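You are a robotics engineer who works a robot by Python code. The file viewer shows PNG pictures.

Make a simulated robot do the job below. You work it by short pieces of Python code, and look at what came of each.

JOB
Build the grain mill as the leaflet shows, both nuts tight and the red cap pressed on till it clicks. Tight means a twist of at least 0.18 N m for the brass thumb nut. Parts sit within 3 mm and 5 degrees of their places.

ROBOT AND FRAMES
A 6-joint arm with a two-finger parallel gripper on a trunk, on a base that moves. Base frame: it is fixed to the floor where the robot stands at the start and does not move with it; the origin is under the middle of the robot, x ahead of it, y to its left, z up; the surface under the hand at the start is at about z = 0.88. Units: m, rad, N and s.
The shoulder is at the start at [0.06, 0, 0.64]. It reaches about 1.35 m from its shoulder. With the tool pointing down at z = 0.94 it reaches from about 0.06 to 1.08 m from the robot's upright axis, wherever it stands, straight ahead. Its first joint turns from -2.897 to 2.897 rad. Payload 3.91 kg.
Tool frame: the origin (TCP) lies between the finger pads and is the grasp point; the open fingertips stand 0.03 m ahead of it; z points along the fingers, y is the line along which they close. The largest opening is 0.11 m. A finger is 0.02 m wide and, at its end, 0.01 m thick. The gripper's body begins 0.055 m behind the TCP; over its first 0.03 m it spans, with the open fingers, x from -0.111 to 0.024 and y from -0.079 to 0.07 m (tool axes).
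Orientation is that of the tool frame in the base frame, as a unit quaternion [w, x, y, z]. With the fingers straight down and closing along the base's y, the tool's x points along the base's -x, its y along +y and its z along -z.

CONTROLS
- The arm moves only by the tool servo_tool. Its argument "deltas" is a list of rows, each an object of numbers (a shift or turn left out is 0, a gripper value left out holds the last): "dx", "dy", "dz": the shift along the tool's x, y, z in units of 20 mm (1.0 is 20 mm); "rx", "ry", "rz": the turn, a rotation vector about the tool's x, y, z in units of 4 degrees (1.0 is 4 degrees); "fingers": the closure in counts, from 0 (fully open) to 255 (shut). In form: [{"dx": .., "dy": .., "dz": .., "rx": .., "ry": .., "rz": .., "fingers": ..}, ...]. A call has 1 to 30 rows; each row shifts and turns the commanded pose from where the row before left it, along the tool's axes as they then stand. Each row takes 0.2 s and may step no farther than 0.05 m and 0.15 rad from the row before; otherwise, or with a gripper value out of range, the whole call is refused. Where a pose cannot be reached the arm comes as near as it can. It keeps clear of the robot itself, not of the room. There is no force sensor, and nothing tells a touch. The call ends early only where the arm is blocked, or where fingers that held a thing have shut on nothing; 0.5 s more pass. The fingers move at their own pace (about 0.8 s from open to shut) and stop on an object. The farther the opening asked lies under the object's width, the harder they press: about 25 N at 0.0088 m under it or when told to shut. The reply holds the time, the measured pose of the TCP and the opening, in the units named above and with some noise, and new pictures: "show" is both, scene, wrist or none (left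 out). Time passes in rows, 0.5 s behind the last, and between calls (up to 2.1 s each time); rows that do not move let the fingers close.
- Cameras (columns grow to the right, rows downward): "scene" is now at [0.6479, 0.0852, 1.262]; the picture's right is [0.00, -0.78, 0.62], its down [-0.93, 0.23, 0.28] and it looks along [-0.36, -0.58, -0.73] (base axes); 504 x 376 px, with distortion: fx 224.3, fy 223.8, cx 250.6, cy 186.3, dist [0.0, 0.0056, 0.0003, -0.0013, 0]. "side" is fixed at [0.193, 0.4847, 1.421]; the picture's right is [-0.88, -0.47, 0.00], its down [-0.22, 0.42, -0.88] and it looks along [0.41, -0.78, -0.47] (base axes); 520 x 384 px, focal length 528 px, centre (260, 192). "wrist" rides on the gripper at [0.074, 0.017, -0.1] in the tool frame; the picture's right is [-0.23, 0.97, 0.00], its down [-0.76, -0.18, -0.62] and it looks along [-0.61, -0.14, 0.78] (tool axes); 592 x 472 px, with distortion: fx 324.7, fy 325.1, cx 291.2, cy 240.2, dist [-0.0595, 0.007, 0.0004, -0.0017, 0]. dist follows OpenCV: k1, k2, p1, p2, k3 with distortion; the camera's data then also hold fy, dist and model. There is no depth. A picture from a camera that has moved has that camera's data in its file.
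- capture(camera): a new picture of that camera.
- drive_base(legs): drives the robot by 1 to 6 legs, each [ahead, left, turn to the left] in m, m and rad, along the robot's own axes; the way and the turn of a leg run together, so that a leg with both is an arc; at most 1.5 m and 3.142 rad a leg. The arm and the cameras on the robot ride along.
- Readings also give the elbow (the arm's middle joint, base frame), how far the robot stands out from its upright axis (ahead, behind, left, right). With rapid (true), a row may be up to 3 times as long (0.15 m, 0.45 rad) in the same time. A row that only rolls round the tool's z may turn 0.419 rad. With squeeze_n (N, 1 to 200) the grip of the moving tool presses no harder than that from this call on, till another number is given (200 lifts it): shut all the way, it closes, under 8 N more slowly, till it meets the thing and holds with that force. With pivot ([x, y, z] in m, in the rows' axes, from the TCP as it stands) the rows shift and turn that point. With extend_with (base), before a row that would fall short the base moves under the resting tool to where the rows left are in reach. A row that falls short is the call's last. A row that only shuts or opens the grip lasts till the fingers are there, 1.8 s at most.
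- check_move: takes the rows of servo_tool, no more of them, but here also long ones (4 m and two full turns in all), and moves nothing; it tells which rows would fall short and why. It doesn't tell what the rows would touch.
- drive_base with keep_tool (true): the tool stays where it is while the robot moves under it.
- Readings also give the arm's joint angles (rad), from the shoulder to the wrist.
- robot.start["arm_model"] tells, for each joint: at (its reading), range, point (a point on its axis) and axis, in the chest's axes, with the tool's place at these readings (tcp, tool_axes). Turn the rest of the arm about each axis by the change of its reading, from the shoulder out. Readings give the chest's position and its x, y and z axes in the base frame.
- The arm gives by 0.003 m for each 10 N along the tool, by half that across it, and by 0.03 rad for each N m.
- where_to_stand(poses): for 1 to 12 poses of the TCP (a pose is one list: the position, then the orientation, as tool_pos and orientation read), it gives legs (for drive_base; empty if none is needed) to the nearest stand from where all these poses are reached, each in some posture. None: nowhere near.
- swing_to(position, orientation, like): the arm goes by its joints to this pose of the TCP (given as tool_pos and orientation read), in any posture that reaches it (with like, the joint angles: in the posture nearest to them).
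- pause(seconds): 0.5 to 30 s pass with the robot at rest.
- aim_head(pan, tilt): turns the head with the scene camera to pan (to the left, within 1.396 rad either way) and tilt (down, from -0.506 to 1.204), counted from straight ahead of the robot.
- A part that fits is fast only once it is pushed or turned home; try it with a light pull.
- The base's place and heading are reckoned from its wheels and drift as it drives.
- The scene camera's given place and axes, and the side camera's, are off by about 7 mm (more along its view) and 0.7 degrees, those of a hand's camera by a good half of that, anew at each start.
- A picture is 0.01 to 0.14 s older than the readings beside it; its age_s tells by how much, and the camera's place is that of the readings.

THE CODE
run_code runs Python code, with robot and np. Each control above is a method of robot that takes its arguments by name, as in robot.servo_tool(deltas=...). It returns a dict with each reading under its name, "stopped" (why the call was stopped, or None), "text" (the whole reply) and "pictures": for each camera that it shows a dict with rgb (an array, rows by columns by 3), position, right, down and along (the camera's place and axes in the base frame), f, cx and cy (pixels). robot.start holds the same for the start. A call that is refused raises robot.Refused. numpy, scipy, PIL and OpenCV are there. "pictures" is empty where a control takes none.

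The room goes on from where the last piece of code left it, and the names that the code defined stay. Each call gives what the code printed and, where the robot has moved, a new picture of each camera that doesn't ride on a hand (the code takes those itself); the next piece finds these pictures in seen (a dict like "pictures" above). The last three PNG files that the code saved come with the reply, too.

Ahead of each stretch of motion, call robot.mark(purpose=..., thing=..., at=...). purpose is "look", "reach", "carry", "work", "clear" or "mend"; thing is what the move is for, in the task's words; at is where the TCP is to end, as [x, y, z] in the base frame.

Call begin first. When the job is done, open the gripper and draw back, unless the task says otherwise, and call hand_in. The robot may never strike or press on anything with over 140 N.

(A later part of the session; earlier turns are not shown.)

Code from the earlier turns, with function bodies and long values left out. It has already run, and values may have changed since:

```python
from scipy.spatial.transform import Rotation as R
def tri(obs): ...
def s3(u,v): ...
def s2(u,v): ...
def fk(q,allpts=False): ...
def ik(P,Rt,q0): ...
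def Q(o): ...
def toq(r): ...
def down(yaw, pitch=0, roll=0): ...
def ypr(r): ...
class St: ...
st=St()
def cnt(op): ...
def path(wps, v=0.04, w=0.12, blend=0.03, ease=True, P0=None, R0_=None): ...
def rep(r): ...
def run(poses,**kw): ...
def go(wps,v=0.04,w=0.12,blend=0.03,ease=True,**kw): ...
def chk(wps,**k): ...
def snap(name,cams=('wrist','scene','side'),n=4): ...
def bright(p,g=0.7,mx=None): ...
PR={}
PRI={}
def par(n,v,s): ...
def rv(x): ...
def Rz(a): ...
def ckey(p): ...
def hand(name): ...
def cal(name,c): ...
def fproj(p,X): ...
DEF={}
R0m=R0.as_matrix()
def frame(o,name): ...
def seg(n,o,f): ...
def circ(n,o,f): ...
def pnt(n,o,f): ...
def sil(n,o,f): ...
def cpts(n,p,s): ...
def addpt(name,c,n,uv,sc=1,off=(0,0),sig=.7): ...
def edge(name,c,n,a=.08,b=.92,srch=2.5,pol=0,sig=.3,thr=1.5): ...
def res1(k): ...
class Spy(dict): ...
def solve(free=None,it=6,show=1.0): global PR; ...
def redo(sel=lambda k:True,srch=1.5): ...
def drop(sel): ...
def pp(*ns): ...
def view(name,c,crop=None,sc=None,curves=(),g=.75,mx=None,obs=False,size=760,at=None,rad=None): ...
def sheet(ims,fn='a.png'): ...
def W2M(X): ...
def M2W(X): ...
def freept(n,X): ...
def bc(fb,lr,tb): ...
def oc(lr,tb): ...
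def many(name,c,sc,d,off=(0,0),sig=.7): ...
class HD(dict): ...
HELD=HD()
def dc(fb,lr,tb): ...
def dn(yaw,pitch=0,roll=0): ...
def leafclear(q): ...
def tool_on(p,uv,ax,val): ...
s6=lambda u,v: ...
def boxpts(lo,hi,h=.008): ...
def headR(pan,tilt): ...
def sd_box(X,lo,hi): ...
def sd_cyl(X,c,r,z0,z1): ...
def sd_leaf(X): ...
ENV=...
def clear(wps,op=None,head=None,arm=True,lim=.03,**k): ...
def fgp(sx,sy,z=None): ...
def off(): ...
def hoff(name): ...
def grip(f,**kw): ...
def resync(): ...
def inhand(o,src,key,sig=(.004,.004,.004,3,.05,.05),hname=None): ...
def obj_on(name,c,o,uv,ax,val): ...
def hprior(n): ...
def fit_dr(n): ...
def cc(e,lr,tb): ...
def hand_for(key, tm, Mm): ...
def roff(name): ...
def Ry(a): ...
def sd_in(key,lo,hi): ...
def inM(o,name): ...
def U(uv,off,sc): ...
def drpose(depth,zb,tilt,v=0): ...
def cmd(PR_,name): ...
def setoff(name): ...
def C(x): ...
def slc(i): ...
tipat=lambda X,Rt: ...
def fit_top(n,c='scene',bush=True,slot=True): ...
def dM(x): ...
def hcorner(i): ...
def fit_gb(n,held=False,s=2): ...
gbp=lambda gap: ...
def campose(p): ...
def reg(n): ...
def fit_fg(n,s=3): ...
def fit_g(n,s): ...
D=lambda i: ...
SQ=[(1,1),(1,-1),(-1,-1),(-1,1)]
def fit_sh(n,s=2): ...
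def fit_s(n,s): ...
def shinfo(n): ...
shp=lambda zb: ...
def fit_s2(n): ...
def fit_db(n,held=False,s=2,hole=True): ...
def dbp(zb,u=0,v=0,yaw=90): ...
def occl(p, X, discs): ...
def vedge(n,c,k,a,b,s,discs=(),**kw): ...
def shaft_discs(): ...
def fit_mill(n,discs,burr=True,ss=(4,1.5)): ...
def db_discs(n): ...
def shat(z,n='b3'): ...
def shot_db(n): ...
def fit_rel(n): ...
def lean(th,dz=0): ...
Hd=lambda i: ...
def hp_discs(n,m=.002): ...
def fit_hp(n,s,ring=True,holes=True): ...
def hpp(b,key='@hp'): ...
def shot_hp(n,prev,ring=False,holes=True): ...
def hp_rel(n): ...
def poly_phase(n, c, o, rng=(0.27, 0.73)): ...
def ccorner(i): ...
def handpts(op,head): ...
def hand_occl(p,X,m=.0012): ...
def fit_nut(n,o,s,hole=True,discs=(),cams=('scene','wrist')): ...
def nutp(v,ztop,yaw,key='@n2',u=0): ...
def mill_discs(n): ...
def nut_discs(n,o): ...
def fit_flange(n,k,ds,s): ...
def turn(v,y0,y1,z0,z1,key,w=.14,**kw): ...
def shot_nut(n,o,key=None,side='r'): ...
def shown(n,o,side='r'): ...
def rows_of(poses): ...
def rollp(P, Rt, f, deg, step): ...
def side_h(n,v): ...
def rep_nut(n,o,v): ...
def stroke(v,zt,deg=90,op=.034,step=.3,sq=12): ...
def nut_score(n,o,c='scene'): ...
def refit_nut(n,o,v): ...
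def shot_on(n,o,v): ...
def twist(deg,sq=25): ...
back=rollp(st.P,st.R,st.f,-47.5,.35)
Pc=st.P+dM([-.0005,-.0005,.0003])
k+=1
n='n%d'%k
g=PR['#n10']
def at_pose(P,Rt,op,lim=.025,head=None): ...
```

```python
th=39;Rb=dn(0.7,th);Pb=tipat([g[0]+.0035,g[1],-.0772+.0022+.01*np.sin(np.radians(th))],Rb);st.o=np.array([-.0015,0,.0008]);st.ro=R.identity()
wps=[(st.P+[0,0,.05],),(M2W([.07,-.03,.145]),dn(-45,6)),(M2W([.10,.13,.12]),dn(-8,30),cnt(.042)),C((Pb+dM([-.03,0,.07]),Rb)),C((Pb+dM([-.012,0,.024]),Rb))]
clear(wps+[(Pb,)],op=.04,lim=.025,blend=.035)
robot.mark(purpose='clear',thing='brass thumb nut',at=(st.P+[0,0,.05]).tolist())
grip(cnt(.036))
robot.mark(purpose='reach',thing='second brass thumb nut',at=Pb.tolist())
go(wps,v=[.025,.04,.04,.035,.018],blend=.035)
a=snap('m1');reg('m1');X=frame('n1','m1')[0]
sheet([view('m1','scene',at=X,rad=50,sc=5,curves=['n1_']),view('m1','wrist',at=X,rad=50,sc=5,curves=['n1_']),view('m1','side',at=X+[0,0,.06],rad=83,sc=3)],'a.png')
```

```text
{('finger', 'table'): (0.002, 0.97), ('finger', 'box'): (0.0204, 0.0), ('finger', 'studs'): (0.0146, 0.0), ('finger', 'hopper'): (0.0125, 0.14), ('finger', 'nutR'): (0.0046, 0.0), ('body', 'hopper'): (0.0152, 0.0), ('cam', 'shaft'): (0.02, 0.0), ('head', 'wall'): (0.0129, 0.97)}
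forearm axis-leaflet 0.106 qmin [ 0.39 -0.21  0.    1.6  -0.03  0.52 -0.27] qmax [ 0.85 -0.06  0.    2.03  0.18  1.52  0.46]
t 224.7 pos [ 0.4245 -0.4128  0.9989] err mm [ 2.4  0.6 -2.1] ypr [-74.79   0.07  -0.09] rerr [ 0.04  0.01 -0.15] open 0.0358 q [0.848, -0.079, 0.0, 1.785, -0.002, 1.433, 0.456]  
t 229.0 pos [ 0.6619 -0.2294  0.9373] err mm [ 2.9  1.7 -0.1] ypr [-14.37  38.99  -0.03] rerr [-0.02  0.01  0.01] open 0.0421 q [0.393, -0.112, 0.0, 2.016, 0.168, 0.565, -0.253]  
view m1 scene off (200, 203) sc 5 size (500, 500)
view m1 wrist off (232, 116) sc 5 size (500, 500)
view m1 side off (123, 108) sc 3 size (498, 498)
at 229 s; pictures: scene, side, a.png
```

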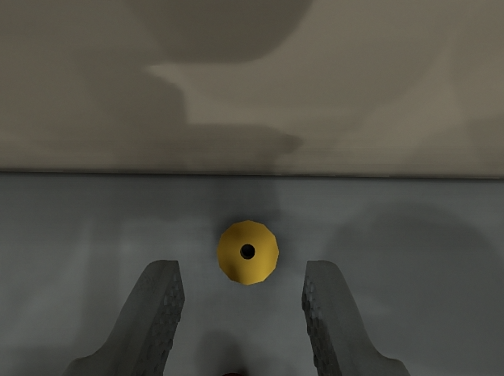

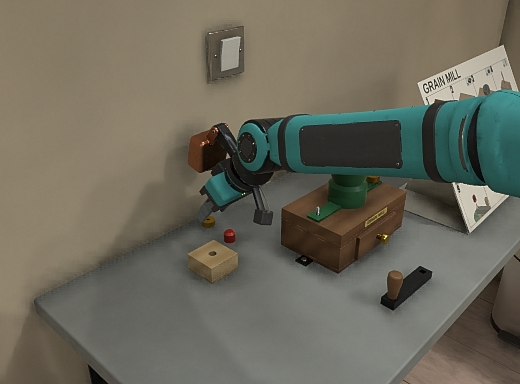

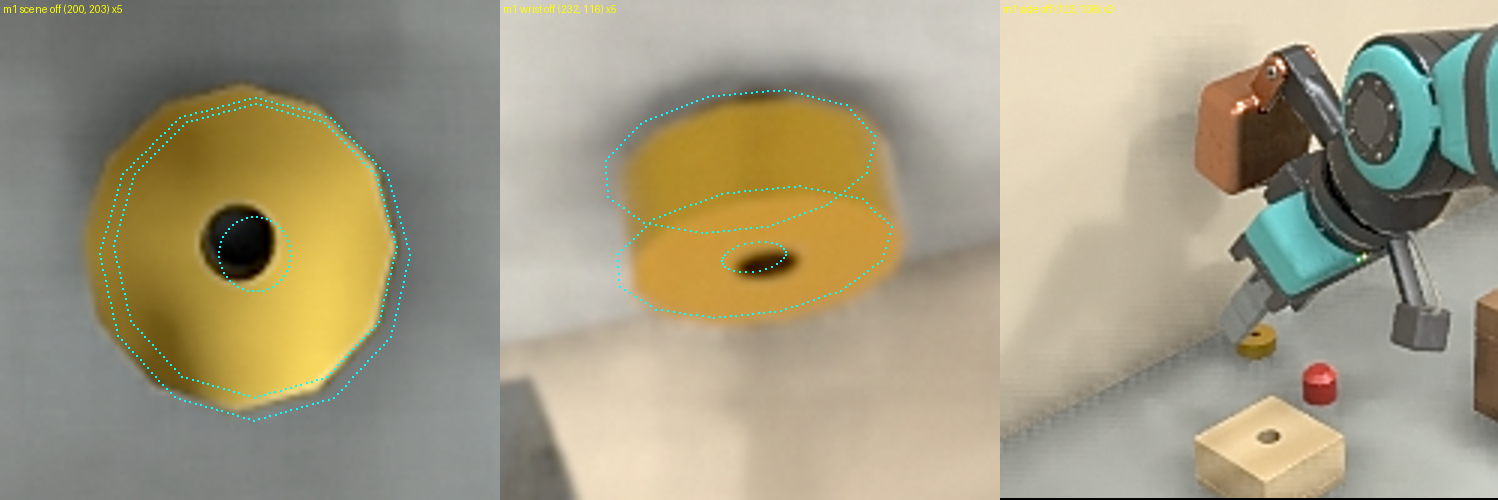

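```python
# keep the fit small: the many turning pictures are no longer needed in it
drop(lambda k:k[0][0]=='n' and k[0][1:].isdigit() and int(k[0][1:])>3)
for k_ in list(PR):
    s_=k_.split('_')[-1]
    if s_[0]=='n' and s_[1:].isdigit() and int(s_[1:])>3 and k_!='#n2_n27': del PR[k_]
PRI['#n2_n27'][0][:]=PR['#n2_n27']
fit_fg('m1');addpt('m1','scene','nut1',(238,241),5,(200,203));addpt('m1','wrist','nut1',(766-500,264),5,(232,116));solve(show=3)
for s in (2,1.5): fit_nut('m1','n1',s);solve(show=3 if s<2 else 9)
pp('#n10');setoff('m1');g=PR['#n10']
Pb=tipat([g[0]+.0035,g[1],g[2]-.0150+.0025+.01*np.sin(np.radians(th))],Rb)
robot.mark(purpose='reach',thing='second brass thumb nut',at=Pb.tolist())
go([C((Pb,Rb,cnt(.038)))],v=.009)
grip(255)
robot.mark(purpose='carry',thing='second brass thumb nut',at=M2W([-.015,.09,.042]).tolist())
go([(st.P+dM([-.002,0,.012]),),(st.P+dM([-.02,0,.045]),)],v=.012,blend=.008)
a=snap('m2',cams=('scene','wrist'));reg('m2')
t,M=frame('n1','m1');H=Rb.as_matrix()@R0m
par('@n1',[*(H.T@(t-Pb)),g[3]-.7,0,np.radians(th)],[.003,.002,.003,10,.03,.1]);HELD[('n1','m2')]='@n1';fit_fg('m2');X=frame('n1','m2')[0]
sheet([view('m2','scene',at=X,rad=70,sc=4,curves=['n1_']),view('m2','wrist',at=X,rad=70,sc=4,curves=['n1_'])],'a.png')
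```

```text
#n10 [  0.2088   0.1529  -0.0628 -15.2041   0.       0.    ] +- [0.0004 0.0004 0.0004 0.9055 0.     0.    ]
offset mm [-1.9 -1.5  0. ] deg [ 0.11  0.01 -0.02]
t 230.3 pos [ 0.6714 -0.2339  0.9123] err mm [ 1.1  1.5 -0.1] ypr [-14.21  38.85  -0.1 ] rerr [-0.15  0.16  0.14] open 0.0388 q [0.393, -0.08, 0.0, 2.033, 0.18, 0.518, -0.267]  
t 230.9 pos [ 0.6712 -0.2343  0.9122] err mm [ 0.9  1.1 -0.2] ypr [-14.26  38.84   0.03] rerr [-0.05  0.14  0.18] open 0.0252 q [0.393, -0.08, 0.0, 2.033, 0.182, 0.518, -0.269]  
t 232.8 pos [ 0.6528 -0.2259  0.9567] err mm [ 1.9  4.3 -0.7] ypr [-14.26  38.73   0.02] rerr [-0.03  0.25  0.18] open 0.0252 q [0.396, -0.133, 0.0, 2.0, 0.162, 0.606, -0.248]  
view m2 scene off (172, 225) sc 4 size (560, 560)
view m2 wrist off (220, 138) sc 4 size (560, 560)
at 233 s; pictures: scene, side, a.png
```

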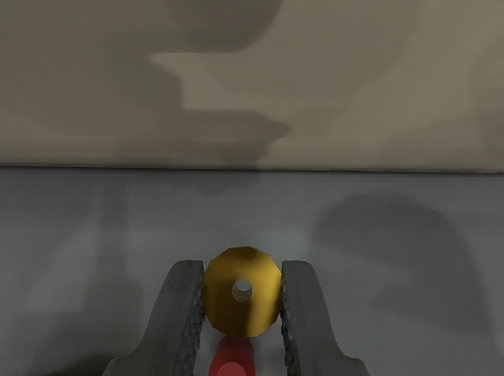

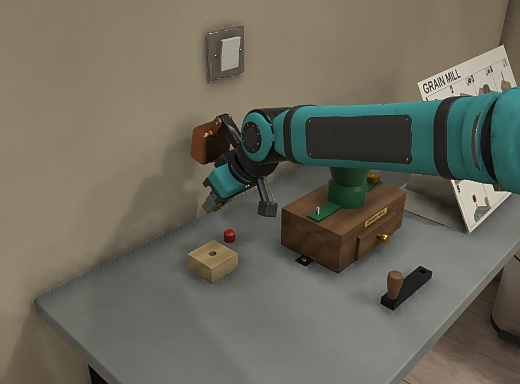

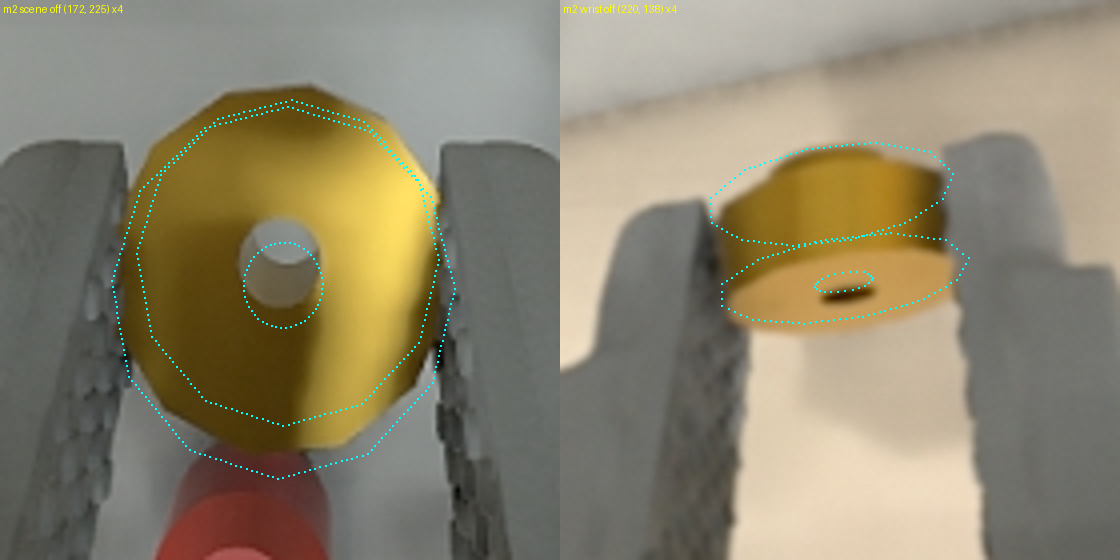

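```python
addpt('m2','scene','nut1',(280,262),4,(172,225));addpt('m2','wrist','nut1',(848-560,294),4,(220,138));solve(free=['@n1','s_m2'],show=9)
best=(0,)
for y in np.arange(-30,0,1.5): PR['@n1'][3]=y;best=max(best,(nut_score('m2','n1'),y))
PR['@n1'][3]=PRI['@n1'][0][3]=best[1]
circ('n1_hb','n1',lambda:(0,0,-.015,PR['d_nut'][2]))
for s in (2,1.5): fit_nut('m2','n1',s);edge('m2','scene','n1_hb',.3,.7,3);solve(show=3 if s<2 else 9)
pp('@n1');print(inM('n1','m2'))
st.held=('@n1',boxpts([-.014,-.014,-.015],[.014,.014,0]));ny=PR['@n1'][3]-20
def n1p(zt): return hand_for('@n1',[-.0001,.085,zt],Rz(ny))
st.o=np.array([-.0008,0,.0006]);st.ro=R.identity()
wps=[(M2W([.12,.15,.07]),),C((n1p(.068)[0]+dM([.03,.03,0]),n1p(0)[1])),C(n1p(.055)),C(n1p(.041))]
clear(wps,op=.026,lim=.025,blend=.03)
go(wps,v=[.028,.028,.018,.01],blend=.03)
a=snap('m3');reg('m3');HELD[('n1','m3')]='@n1';fit_fg('m3')
for s in (3,1.5): fit_nut('m3','n1',s,hole=False);solve(free=['s_m3'],show=20)
cv=['stud','box_eft','box_ebt','box_elt','box_ert','hp_s','hp_e']
sheet([view('m3','scene',(60,40,440,376),sc=2,curves=cv),view('m3','wrist',(90,0,500,330),sc=2,curves=cv)],'a.png')
```

```text
@n1 [  0.0031  -0.      -0.0232 -24.5564  -0.0049   0.692 ] +- [0.0001 0.     0.0003 1.0583 0.0052 0.0037]
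(array([ 0.19  ,  0.1542, -0.0176]), array([-23.8797,   0.6461,  -0.6518]))
{('finger', 'studs'): (0.0129, 0.95), ('finger', 'hopper'): (0.0197, 0.89), ('held', 'studs'): (0.0068, 0.95), ('held', 'hopper'): (0.0221, 0.95)}
forearm axis-leaflet 0.314 qmin [ 0.4  -0.46  0.    1.98 -0.12  0.61 -0.25] qmax [ 0.52 -0.14  0.    2.15  0.17  0.8   0.2 ]
t 236.0 pos [ 0.4538 -0.2367  1.0139] err mm [ 1.   2.4 -1.6] ypr [-35.05  39.56   0.5 ] rerr [0.16 0.   0.27] open 0.0252 q [0.522, -0.456, 0.0, 2.145, -0.07, 0.763, 0.12]  
view m3 scene off (60, 40) sc 2 size (760, 672)
view m3 wrist off (90, 0) sc 2 size (820, 660)
at 236 s; pictures: scene, side, a.png
```

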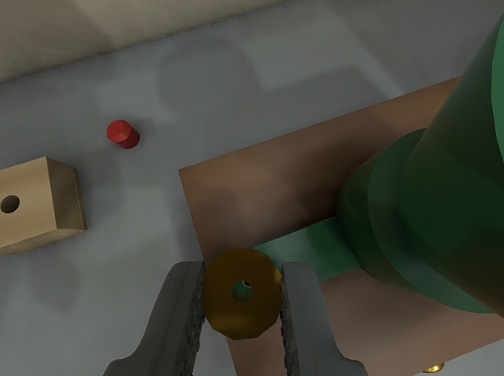

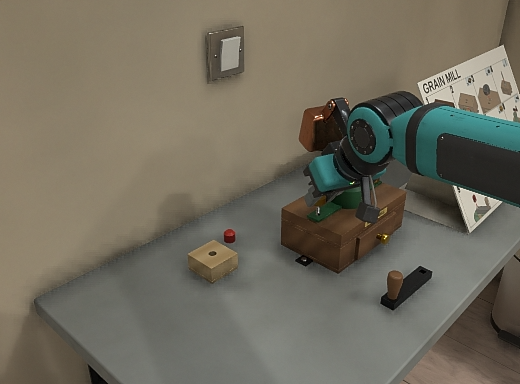

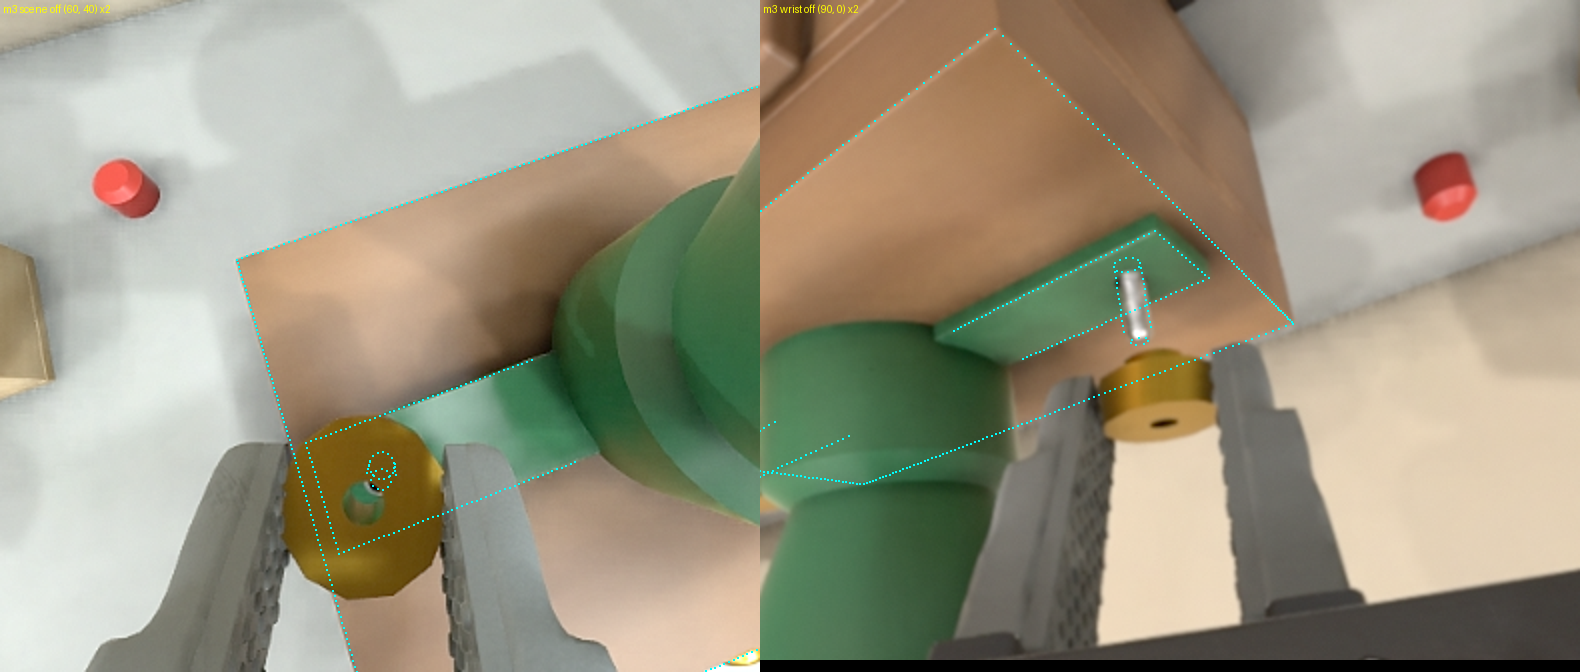

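```python
def shot_m(n,new=True):
    if new:
        a=snap(n);reg(n);HELD[('n1',n)]='@n1';fit_fg(n)
        for s in (3,1.5): fit_nut(n,'n1',s,hole=False);solve(free=['s_'+n],show=20)
    fit_mill(n,mill_discs(n)+nut_discs(n,'n1'),False);t,M=frame('n1',n);b=W2M(t-.015*M[:,2]);print('nut bottom mm',b*1000,inM('n1',n)[1],hoff(n));return b
b=shot_m('m3',False);setoff('m3');print(st.last['robot x, y, heading'])
go([C(n1p(.040)),C(n1p(.037))],v=.002,blend=0,ease=False)
b=shot_m('m4')
sheet([view('m4','scene',at=M2W(b),rad=30,sc=7,curves=['stud_t','n1_h']),view('m4','wrist',at=M2W(b),rad=42,sc=5,curves=['stud','n1_hb'])],'a.png')
```

```text
large residuals [(('m3', 'scene', 'fg_tp'), 0.2), (('m3', 'scene', 'fg_tm'), -2.0)]
nut bottom mm [ 0.6355 86.5638 25.8921] [-44.2609   0.0877   0.0605] [-0.0019 -0.0012  0.0007]
offset mm [-1.9 -1.2  0.7] deg [-0.11  0.01 -0.3 ]
[0.0004, -0.0005, 0.004]
t 237.0 pos [ 0.4529 -0.2393  1.0112] err mm [ 1.2  0.9 -0.4] ypr [-35.44  39.59   0.53] rerr [ 0.26 -0.05  0.19] open 0.0252 q [0.524, -0.456, 0.0, 2.152, -0.075, 0.756, 0.129]  
large residuals [(('m4', 'scene', 'fg_tm'), -2.0)]
nut bottom mm [ 0.0509 84.2534 21.6825] [-44.7199   0.0892   0.0467] [-0.0018 -0.0004  0.001 ]
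view m4 scene off (213, 252) sc 7 size (420, 420)
view m4 wrist off (244, 138) sc 5 size (420, 420)
at 237 s; pictures: scene, side, a.png
```

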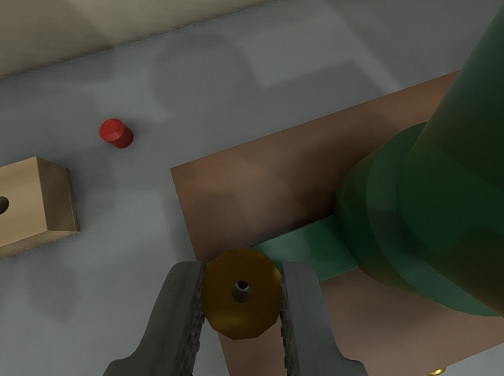

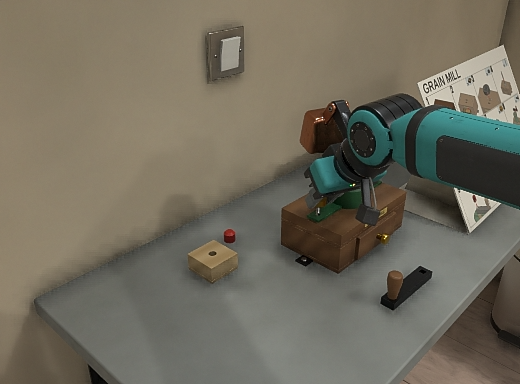

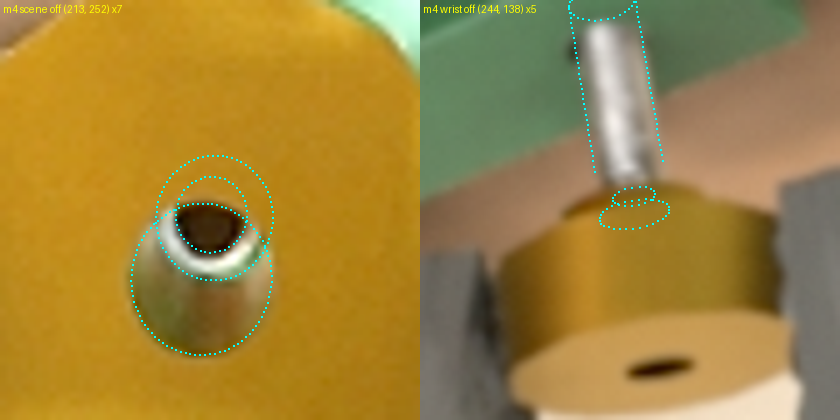

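```python
drop(lambda k:k[0] in('m3','m4') and k[2]=='fg_tm')
st.o+=dM([0,.0005,.0003])
go([C(n1p(.036)),C(n1p(.031))],v=.002,blend=0,ease=False)
b=shot_m('m5');assert b[2]<.0178
go([C(n1p(.0232))],v=.003)
b=shot_m('m6')
st.held=None
for yw in (153,140,100,60,0,-15,-22,-27):
    print(yw,end=' ');s=(st.P,st.R);st.P,st.R=M2W([0,.085,.042]),dn(yw);clear([(M2W([0,.085,.0415]),)],op=.034,lim=.0135,arm=False);st.P,st.R=s
print(ik(M2W([0,.085,.045]),dn(150),[.54,-.2,0,1.8,0,1.4,-2.8]))
```

```text
t 237.8 pos [ 0.4527 -0.2391  1.0057] err mm [ 0.8  0.7 -0.2] ypr [-35.44  39.59   0.53] rerr [ 0.26 -0.05  0.19] open 0.0252 q [0.524, -0.456, 0.0, 2.162, -0.077, 0.747, 0.129]  
large residuals [(('m5', 'scene', 'fg_tp'), 0.2), (('m5', 'scene', 'fg_tm'), -2.0)]
nut bottom mm [-0.2636 84.482  16.4442] [-44.7022   0.1277   0.0471] [-0.0015 -0.0002  0.0005]
t 238.8 pos [ 0.4544 -0.2384  0.998 ] err mm [ 2.5  1.4 -0.1] ypr [-35.44  39.59   0.53] rerr [ 0.26 -0.05  0.19] open 0.0252 q [0.522, -0.456, 0.0, 2.175, -0.08, 0.733, 0.134]  
large residuals [(('m6', 'scene', 'fg_tm'), -1.5)]
nut bottom mm [-0.1925 84.8052  9.3231] [-44.7135   0.1468   0.0436] [-0.0016 -0.0005 -0.0002]
153 {('finger', 'box'): (0.0115, 0.0), ('finger', 'studs'): (0.0131, 0.0), ('finger', 'hopper'): (0.0041, 0.0), ('body', 'hopper'): (0.006, 0.0)}
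140 {('finger', 'box'): (0.0115, 0.0), ('finger', 'studs'): (0.0131, 0.0), ('finger', 'hopper'): (0.007, 0.0), ('body', 'hopper'): (0.006, 0.0)}
100 {('finger', 'box'): (0.0115, 0.0), ('finger', 'studs'): (0.0131, 0.0), ('finger', 'hopper'): (0.0073, 0.0), ('cam', 'shaft'): (0.0085, 0.0)}
60 {('finger', 'box'): (0.0115, 0.0), ('finger', 'studs'): (0.0131, 0.0), ('finger', 'hopper'): (0.007, 0.0), ('body', 'hopper'): (0.0069, 0.0)}
0 {('finger', 'box'): (0.0115, 0.0), ('finger', 'studs'): (0.0131, 0.0), ('finger', 'hopper'): (0.0058, 0.0), ('body', 'hopper'): (0.006, 0.0)}
-15 {('finger', 'box'): (0.0115, 0.0), ('finger', 'studs'): (0.0131, 0.0), ('finger', 'hopper'): (0.0039, 0.0), ('body', 'hopper'): (0.006, 0.0), ('head', 'hopper'): (0.0084, 0.0)}
-22 {('finger', 'box'): (0.0115, 0.0), ('finger', 'studs'): (0.0131, 0.0), ('finger', 'hopper'): (0.0037, 0.0), ('body', 'hopper'): (0.006, 0.0), ('head', 'hopper'): (0.0032, 0.0)}
-27 {('finger', 'box'): (0.0115, 0.0), ('finger', 'studs'): (0.0131, 0.0), ('finger', 'hopper'): (0.0041, 0.0), ('body', 'hopper'): (0.006, 0.0), ('head', 'hopper'): (-0.0003, 0.0)}
[ 0.5476 -0.1979  0.      1.8952  0.      1.4443 -2.9022]
at 239 s; pictures: scene, side
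```

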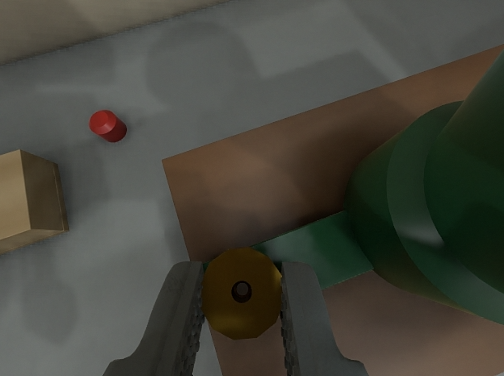

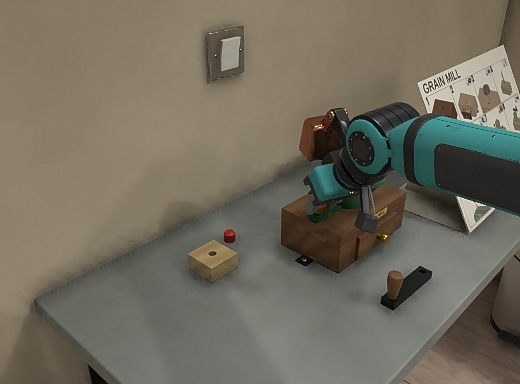

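```python
drop(lambda k:k[0] in('m5','m6') and k[2]=='fg_tm')
st.o=np.array([-.0014,-.0003,.0006]);st.ro=R.from_rotvec(np.radians([-.1,.05,0]))
yf=ypr(R.from_matrix(hand('m6')[1]))[0]-PR['p_box'][3];print(yf)
Pv=M2W([-.0001,.085,.0243+.0213])
R1=dn(-10,20)
wps=[C((tipat([.002,.085,.028],R1),R1)),C((Pv+[0,0,.01],dn(12))),C((Pv,dn(40)))]
clear(wps,op=.034,lim=.015,blend=.005)
```

```text
-20.360325897951483
{('finger', 'box'): (0.0115, 0.0), ('finger', 'studs'): (0.0115, 0.0), ('finger', 'hopper'): (0.0045, 0.84), ('body', 'hopper'): (0.0108, 0.96)}
forearm axis-leaflet 0.257 qmin [ 0.53 -0.45  0.    1.88 -0.07  0.76 -0.98] qmax [ 0.57 -0.2   0.    2.17  0.05  1.46  0.11]
at 239 s; pictures: none, as the robot has not moved
```

```python
robot.mark(purpose='work',thing='second brass thumb nut',at=Pv.tolist())
grip(cnt(.034))
ps=path(wps,v=.01,w=.14,blend=.005);ps+=rollp(ps[-1][0],ps[-1][1],st.f,-(yf+135-40),.35);run(ps)
Pd=st.P-[0,0,.0018]
run([(st.P,st.R,255.),(Pd,st.R,255.)]+rollp(Pd,st.R,255.,120,.3))
k=7;zt,rel,lag=shot_on('m7','n1',.085);shown('m7','n1','l')
```

```text
t 239.3 pos [ 0.4541 -0.2378  0.9966] err mm [ 2.2  2.  -1.5] ypr [-35.51  39.51   0.4 ] rerr [0.23 0.08 0.04] open 0.0342 q [0.52, -0.456, 0.0, 2.178, -0.082, 0.731, 0.138]  
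t 243.0 pos [ 0.4684 -0.2488  1.0025] err mm [ 2.1  0.4 -1.7] ypr [99.82 -0.1  -0.24] rerr [ 0.04 -0.3   0.27] open 0.0342 q [0.55, -0.202, 0.0, 1.895, 0.002, 1.442, -2.293]  
t 245.8 pos [ 0.4674 -0.2486  1.002 ] err mm [ 1.1  0.6 -0.4] ypr [-20.04  -0.13   0.09] rerr [0.23 0.04 0.42] open 0.025 q [0.55, -0.201, 0.0, 1.895, 0.003, 1.449, -0.201]  
>> m7 nut [ 0.4  85.11 23.46] phase 16.4 vs hand -8.7 open 0.025 hand [ 0.4 85.1 42.8] yaw -4.94
    lag 0.42
view m7 scene off (171, 233) sc 3 size (420, 420)
view m7 wrist off (219, 140) sc 3 size (420, 420)
view m7 side off (291, 178) sc 8 size (416, 416)
at 246 s; pictures: scene, side, a.png
```

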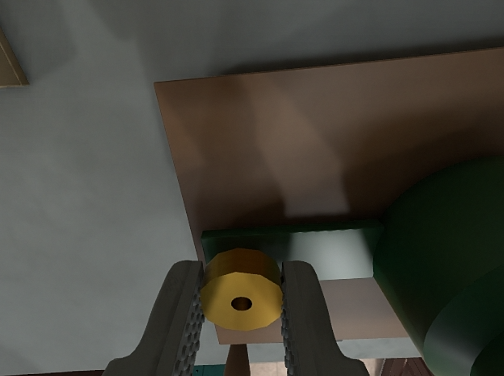

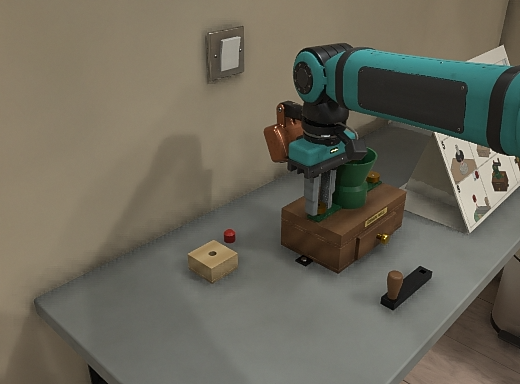

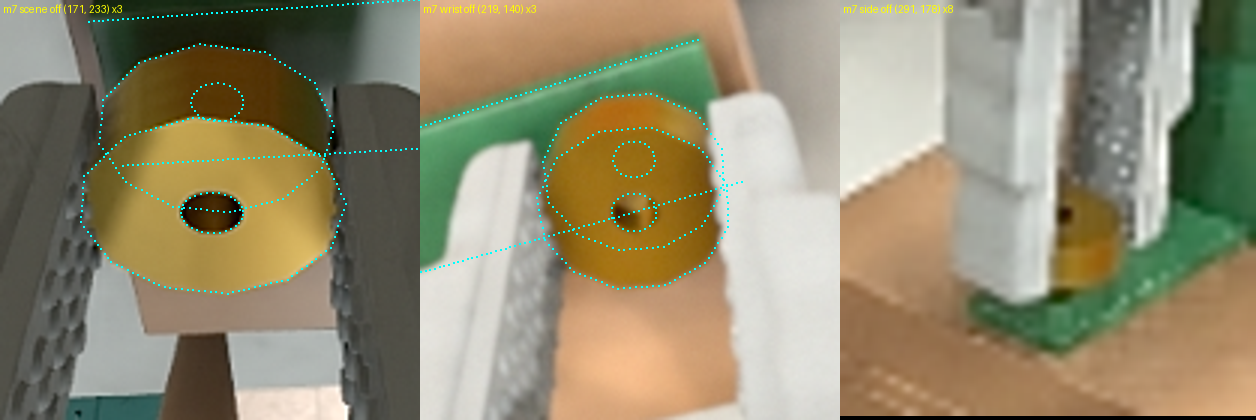

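```python
st.o=np.array([-.0015,-.0003,.0008])
def nut_loop(m):
    global k,zt,rel,lag
    for i in range(m):
        r=stroke(.085,zt+.0005,deg=135,op=.0335,step=.33,sq=200);k+=1;n='m%d'%k;z0,rel0=zt,rel
        zt,rel,lag=shot_on(n,'n1',.085)
        if z0-zt<.0002 or abs((rel-rel0)%30-15)>2.5 or lag>.7 or r['opening']>.0257: break
nut_loop(8);shown('m%d'%k,'n1','l')
```

```text
t 250.7 open 0.0253 q7 -0.197 >> m8 nut [-0.32 84.98 23.09] phase 1.4 vs hand 6.4 open 0.0253 hand [-1.1 85.1 43.9] yaw -4.95
    lag 0.41
t 255.9 open 0.0252 q7 -0.194 >> m9 nut [ 0.49 85.03 22.92] phase 17.0 vs hand -7.7 open 0.0252 hand [ 0.5 85.  41.7] yaw -5.32
    lag 0.04
view m9 scene off (171, 235) sc 3 size (420, 420)
view m9 wrist off (219, 141) sc 3 size (420, 420)
view m9 side off (291, 178) sc 8 size (416, 416)
at 256 s; pictures: scene, side, a.png
```

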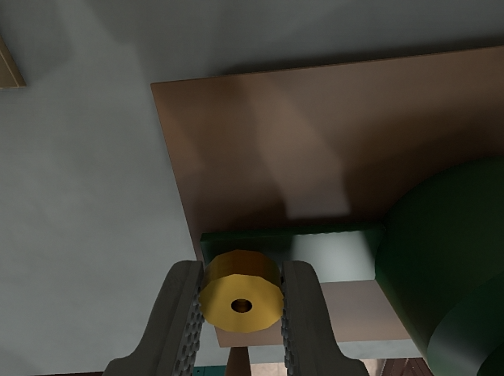

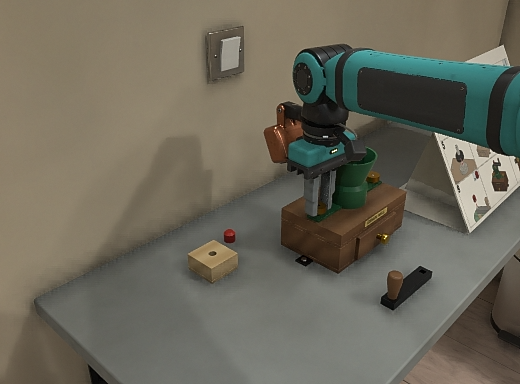

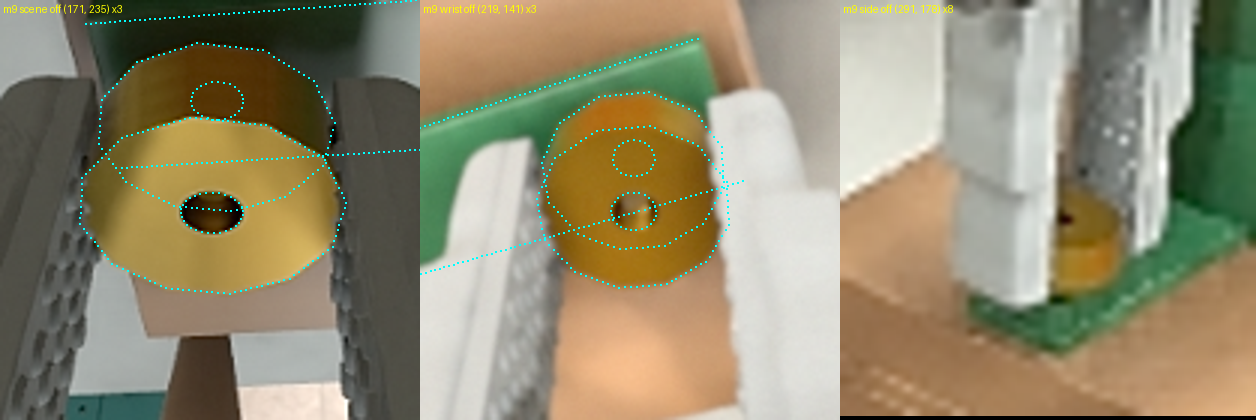

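```python
def nut_loop(m):
    global k,zt,rel,lag
    for i in range(m):
        r=stroke(.085,zt+.0008,deg=135,op=.0335,step=.33,sq=200);k+=1;n='m%d'%k;z0,rel0=zt,rel
        zt,rel,lag=shot_on(n,'n1',.085)
        if abs((rel-rel0)%30-15)>2.5 or lag>.7 or r['opening']>.0257: break
nut_loop(7);shown('m%d'%k,'n1','l')
```

```text
t 261.2 open 0.0253 q7 -0.192 >> m10 nut [ 0.44 85.1  22.39] phase 2.3 vs hand 7.5 open 0.0253 hand [-0.5 85.3 42.5] yaw -5.20
    lag 0.16
t 266.4 open 0.0252 q7 -0.192 >> m11 nut [ 0.37 85.07 22.13] phase 17.1 vs hand -7.6 open 0.0252 hand [ 0.5 85.  42.4] yaw -5.32
    lag 0.04
t 271.7 open 0.0253 q7 -0.187 >> m12 nut [-0.17 85.   21.69] phase 1.6 vs hand 7.2 open 0.0253 hand [-0.4 85.1 42.5] yaw -5.66
    lag -0.30
t 277.0 open 0.0252 q7 -0.195 >> m13 nut [ 0.32 85.08 21.33] phase 17.7 vs hand -7.2 open 0.0252 hand [ 0.7 85.1 41.5] yaw -5.09
    lag 0.27
t 282.1 open 0.0252 q7 -0.187 >> m14 nut [ 0.39 85.1  20.98] phase 2.0 vs hand 7.4 open 0.0252 hand [ 0.6 85.2 41.3] yaw -5.45
    lag -0.09
t 287.3 open 0.0252 q7 -0.192 >> m15 nut [ 0.41 85.09 20.55] phase 17.4 vs hand -7.2 open 0.0252 hand [ 0.7 85.  40.8] yaw -5.39
    lag -0.03
t 292.5 open 0.0253 q7 -0.19 >> m16 nut [-0.35 84.95 20.18] phase 1.7 vs hand 7.0 open 0.0253 hand [-0.5 85.  40.6] yaw -5.35
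    lag 0.01
view m16 scene off (171, 234) sc 3 size (420, 420)
view m16 wrist off (219, 139) sc 3 size (420, 420)
view m16 side off (291, 180) sc 8 size (416, 416)
at 292 s; pictures: scene, side, a.png
```

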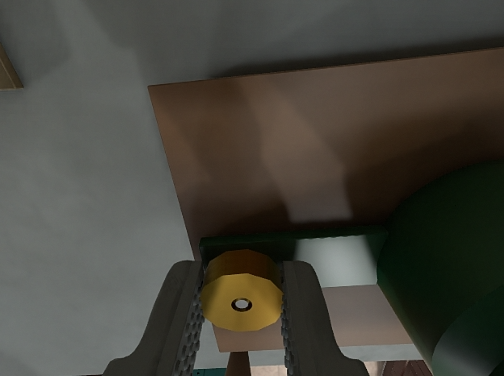

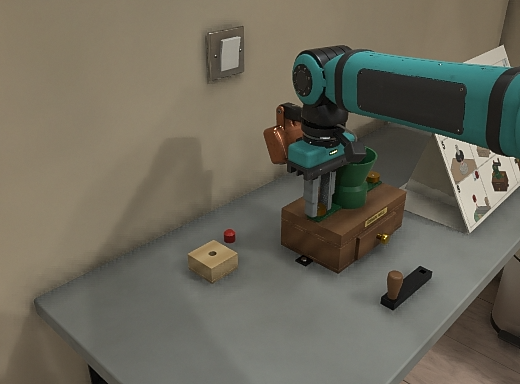

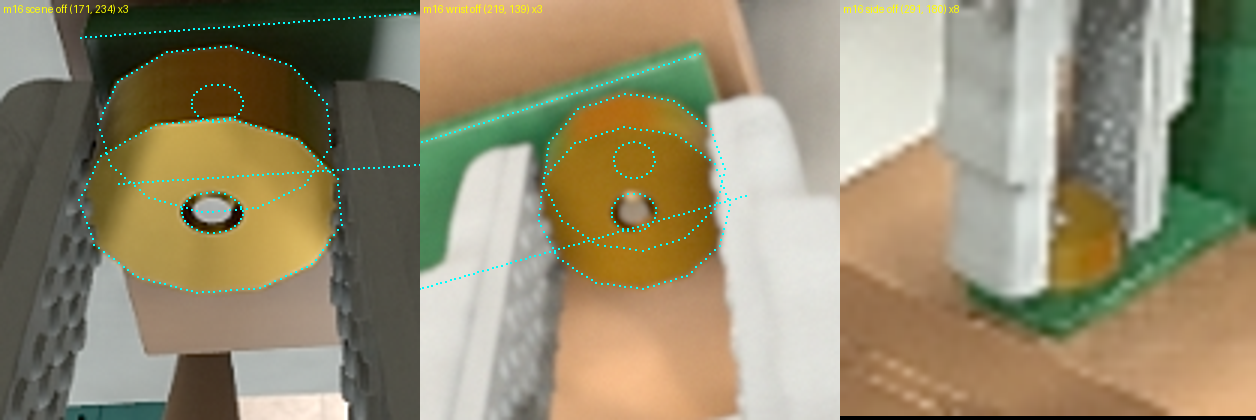

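```python
r=stroke(.085,zt+.0005,deg=135,op=.0335,step=.16,sq=200);k+=1;n='m%d'%k
zt,rel,lag=shot_on(n,'n1',.085)
sheet([view('n27','scene',(205,275,280,335),sc=5),view('m16','scene',(205,275,280,335),sc=5),view(n,'scene',(205,275,280,335),sc=5)],'a.png')
```

```text
t 299.3 open 0.0251 q7 -0.202 >> m17 nut [ 0.4  85.11 19.83] phase 19.2 vs hand -6.1 open 0.0251 hand [ 0.6 85.1 40.2] yaw -4.68
    lag 0.68
view n27 scene off (205, 275) sc 5 size (375, 300)
view m16 scene off (205, 275) sc 5 size (375, 300)
view m17 scene off (205, 275) sc 5 size (375, 300)
at 299 s; pictures: scene, side, a.png
```

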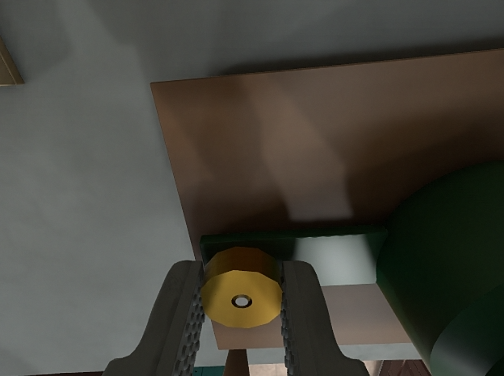

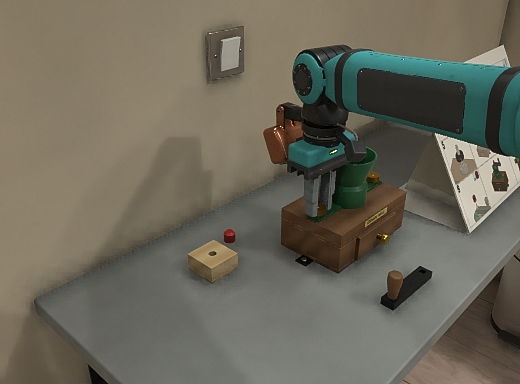

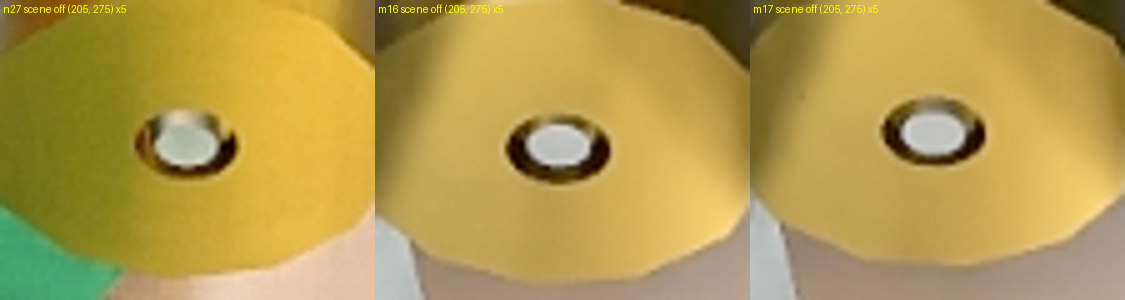

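```python
f=cnt(.0335);back=rollp(st.P,st.R,f,-45.5,.35);run([(st.P,st.R,f)]+back)
run([(st.P,st.R,255.)]+rollp(st.P,st.R,255.,36,.08));k+=1;n='m%d'%k
zt,rel,lag=shot_on(n,'n1',.085)
```

```text
t 301.1 pos [ 0.4681 -0.2473  0.9999] err mm [ 1.8  1.9 -0.9] ypr [24.96 -0.11  0.02] rerr [ 0.08  0.06 -0.09] open 0.0329 q [0.548, -0.202, 0.0, 1.902, 0.0, 1.44, -0.983]  
t 303.8 pos [ 0.4681 -0.2487  0.9997] err mm [ 1.8  0.5 -1.1] ypr [-11.14   0.01  -0.11] rerr [-0.01 -0.04 -0.18] open 0.0272 q [0.548, -0.201, 0.0, 1.901, 0.0, 1.44, -0.356]  
>> m18 nut [-0.38 84.9  19.93] phase 9.2 vs hand 5.1 open 0.0272 hand [ 0.1 85.  40.7] yaw 4.10
    lag -0.04
at 304 s; pictures: scene, side
```

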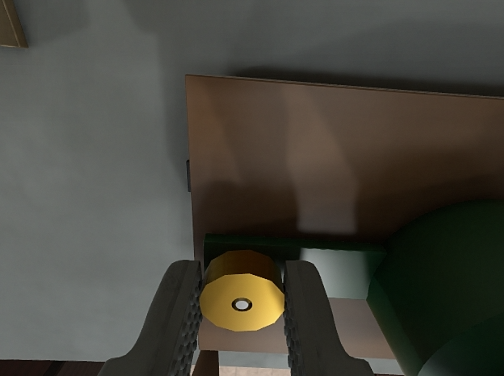

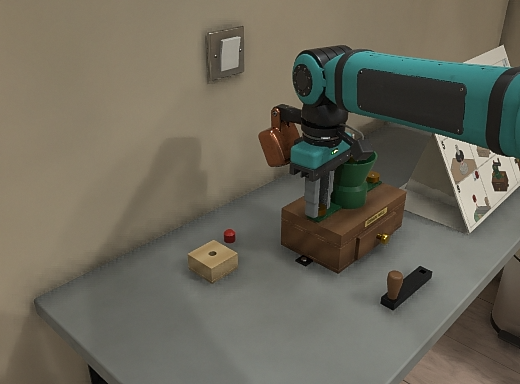

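```python
DEF['n1']='#n1_m18'
for n_ in ['start','over','s2','s5','m1']: HELD[('n1',n_)]='#n10'
drop(lambda k:k[0][0]=='m' and k[0][1:].isdigit() and int(k[0][1:])>3)
for k_ in list(PR):
    s_=k_.split('_')[-1]
    if s_[0]=='m' and s_[1:].isdigit() and int(s_[1:])>3 and k_!='#n1_m18': del PR[k_]
PRI['#n1_m18'][0][:]=PR['#n1_m18']
ENV['nutL']=lambda X:sd_cyl(X,[0,.085],.014,0,.021)
for i in range(4):
    a_,b_=np.array(SQ[i]),np.array(SQ[(i+1)%4])
    seg('cr_h%d'%i,'cr',lambda a_=a_,b_=b_:([*a_*PR['d_cr'][4],0],[*b_*PR['d_cr'][4],0]))
    seg('cr_g%d'%i,'cr',lambda a_=a_,b_=b_:([*a_*PR['d_cr'][4],-PR['d_cr'][3]],[*b_*PR['d_cr'][4],-PR['d_cr'][3]]))
g=PR['#cr0'];t,M=frame('cr','over');Rb=dn(g[3]-180);Pb=t+M@[.045,0,.0195];st.o=np.array([-.001,0,.0008]);st.ro=R.identity()
wps=[(st.P+[0,0,.035],),(M2W([-.09,.09,.10]),dn(-12),cnt(.04)),(M2W([-.165,.065,.085]),dn(-70),cnt(.042)),C((Pb+[0,0,.06],Rb)),C((Pb+[0,0,.03],Rb))]
clear(wps+[(Pb,)],op=.036,lim=.025,blend=.025)
sheet([view('g3','scene',(385,160,504,350),sc=3,curves=['cr_e','cr_h'])],'a.png')
```

```text
{('finger', 'table'): (0.0016, 0.97), ('finger', 'box'): (0.0202, 0.0), ('finger', 'studs'): (0.0134, 0.0), ('finger', 'crank'): (0.0058, 0.95), ('finger', 'hopper'): (0.005, 0.0), ('finger', 'nutL'): (0.0034, 0.0), ('body', 'shaft'): (0.0213, 0.0), ('body', 'hopper'): (0.0148, 0.0)}
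forearm axis-leaflet 0.253 qmin [ 0.55 -0.46  0.    1.85 -0.    1.35 -0.36] qmax [ 0.77 -0.2   0.    2.25  0.    1.58  1.11]
view g3 scene off (385, 160) sc 3 size (357, 570)
at 304 s; pictures: a.png
```

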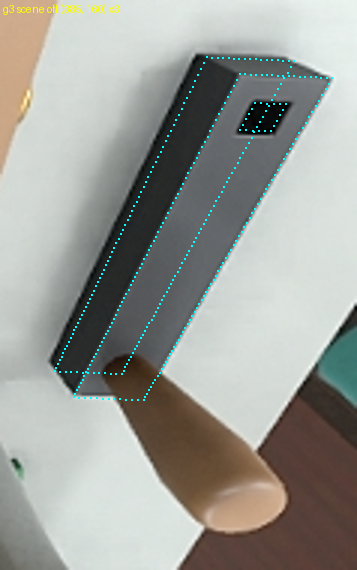

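```python
robot.mark(purpose='clear',thing='second brass thumb nut',at=wps[0][0].tolist())
grip(cnt(.034))
robot.mark(purpose='reach',thing='crank',at=Pb.tolist())
go(wps,v=[.02,.035,.035,.03,.018],w=.135,blend=.025)
a=snap('c1');reg('c1');fit_fg('c1');PR['d_cr'][3]=.012;PR['d_cr'][2]=.012;PR['d_cr'][4]=PRI['d_cr'][0][4]=.0047
def fit_cr(n,s,hole=True):
    t,M=frame('cr',n);ds=[(t+M@[.093,0,z],.015) for z in np.linspace(.002,.05,8)]
    for c in ('scene','wrist'):
        for e in ('elt','ert'): vedge(n,c,'cr_'+e,.02,.97,s,ds)
        vedge(n,c,'cr_eht',.1,.9,min(s,2),ds)
        if hole:
            for i in range(4): vedge(n,c,'cr_h%d'%i,.2,.8,min(s,3),ds,thr=.7)
for s in (3,1.5): fit_cr('c1',s);solve(show=2 if s<2 else 9)
pp('#cr0','d_cr');setoff('c1')
sheet([view('c1','scene',(170,100,330,376),sc=2.5,curves=['cr_e','cr_h','cr_g']),view('c1','wrist',(200,0,380,300),sc=2.3,curves=['cr_e','cr_h'])],'a.png')
```

```text
t 304.3 pos [ 0.4684 -0.2482  0.9995] err mm [ 2.1  1.  -1.3] ypr [-11.14  -0.1   -0.13] rerr [-0.    0.07 -0.18] open 0.0338 q [0.546, -0.201, 0.0, 1.901, 0.0, 1.44, -0.354]  
t 308.5 pos [ 0.297  -0.2243  0.9416] err mm [ 1.3  2.5 -1.9] ypr [-107.25    0.02   -0.16] rerr [ 0.02  0.16 -0.14] open 0.0408 q [0.761, -0.457, 0.0, 2.196, 0.002, 1.405, 1.11]  
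#cr0 [-0.1726  0.0168 -0.0648 88.2023  0.      0.    ] +- [0.0003 0.0003 0.0005 0.1024 0.     0.    ]
d_cr [0.0119 0.1056 0.012  0.01   0.0048 0.092 ] +- [0.0001 0.0006 0.0001 0.0009 0.     0.005 ]
offset mm [-2.2 -1.9  2.1] deg [-0.04 -0.09  0.15]
view c1 scene off (170, 100) sc 2.5 size (400, 690)
view c1 wrist off (200, 0) sc 2.3 size (413, 690)
at 308 s; pictures: scene, side, a.png
```

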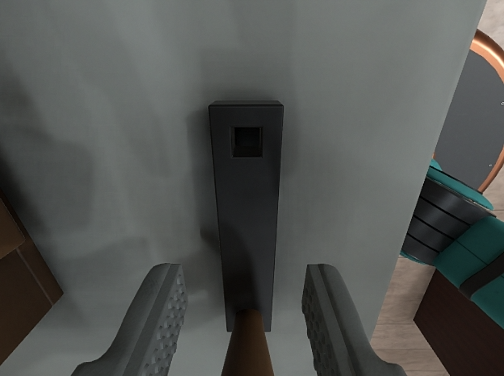

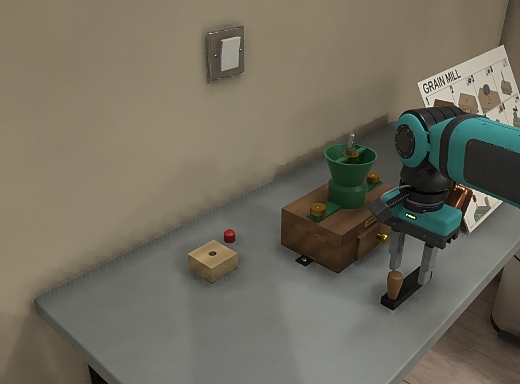

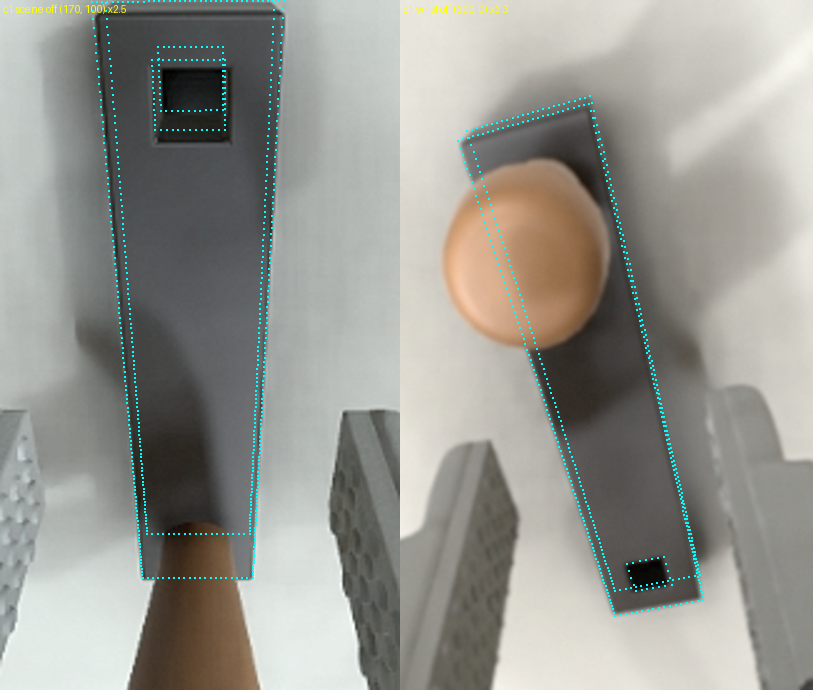

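```python
drop(lambda k:k[0]=='c1' and k[2].startswith('cr_'))
addpt('c1','scene','crh',(196,105),2.5,(170,100),.3);addpt('c1','wrist','crh',(646-400,572),2.3,(200,0),.3)
PR['d_cr'][0]=.0125;PRI['d_cr'][1][3]=.0003
solve(show=3)
for s in (2,1.5): fit_cr('c1',s);solve(show=2 if s<2 else 9)
drop(lambda k:k[0]=='c1' and k[2]=='crh');solve(show=2)
pp('#cr0','d_cr','s_c1');setoff('c1')
g=PR['#cr0'];t,M=frame('cr','c1');Rb=dn(g[3]-180);Pb=t+M@[.047,0,.019]
robot.mark(purpose='reach',thing='crank',at=Pb.tolist())
go([C((Pb,Rb,cnt(.036)))],v=.012)
grip(255)
robot.mark(purpose='carry',thing='crank',at=M2W([0,-.047,.133]).tolist())
go([(st.P+[0,0,.04],)],v=.011)
a=snap('c2',cams=('scene','wrist'));reg('c2');fit_fg('c2');par('@cr',[.047,0,-.019,180,0,0],[.003,.001,.003,.5,.01,.05]);HELD[('cr','c2')]='@cr';solve(free=['s_c2'],show=3)
sheet([view('c2','scene',(170,100,330,376),sc=2.5,curves=['cr_e','cr_h','cr_g']),view('c2','wrist',(200,20,380,320),sc=2.3,curves=['cr_e','cr_h'])],'a.png')
```

```text
#cr0 [-0.1728  0.0172 -0.064  87.9672  0.      0.    ] +- [0.0003 0.0003 0.0005 0.1072 0.     0.    ]
d_cr [0.012  0.1052 0.0115 0.0118 0.005  0.092 ] +- [0.0001 0.0006 0.0001 0.0003 0.     0.005 ]
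s_c1 [ 0.0022 -0.0034] +- [0.0008 0.0011]
offset mm [-2.3 -1.3  2.3] deg [-0.01 -0.11  0.13]
t 309.7 pos [ 0.2962 -0.2246  0.9136] err mm [ 1.4  1.1 -1.7] ypr [-107.15    0.04    0.25] rerr [-0.1  -0.12 -0.15] open 0.0349 q [0.761, -0.457, 0.0, 2.246, 0.005, 1.346, 1.108]  
t 310.3 pos [ 0.2958 -0.2251  0.9137] err mm [ 1.   0.6 -1.6] ypr [-107.15    0.04    0.25] rerr [-0.1  -0.12 -0.15] open 0.0233 q [0.763, -0.457, 0.0, 2.246, 0.003, 1.347, 1.107]  
t 311.8 pos [ 0.2944 -0.2241  0.9533] err mm [-0.4  1.6 -2. ] ypr [-107.25    0.02    0.41] rerr [-0.13 -0.28 -0.25] open 0.0233 q [0.763, -0.466, 0.0, 2.178, 0.003, 1.422, 1.108]  
no edge ('c2', 'scene', 'fg_tp', 0.15)
view c2 scene off (170, 100) sc 2.5 size (400, 690)
view c2 wrist off (200, 20) sc 2.3 size (413, 690)
at 312 s; pictures: scene, side, a.png
```

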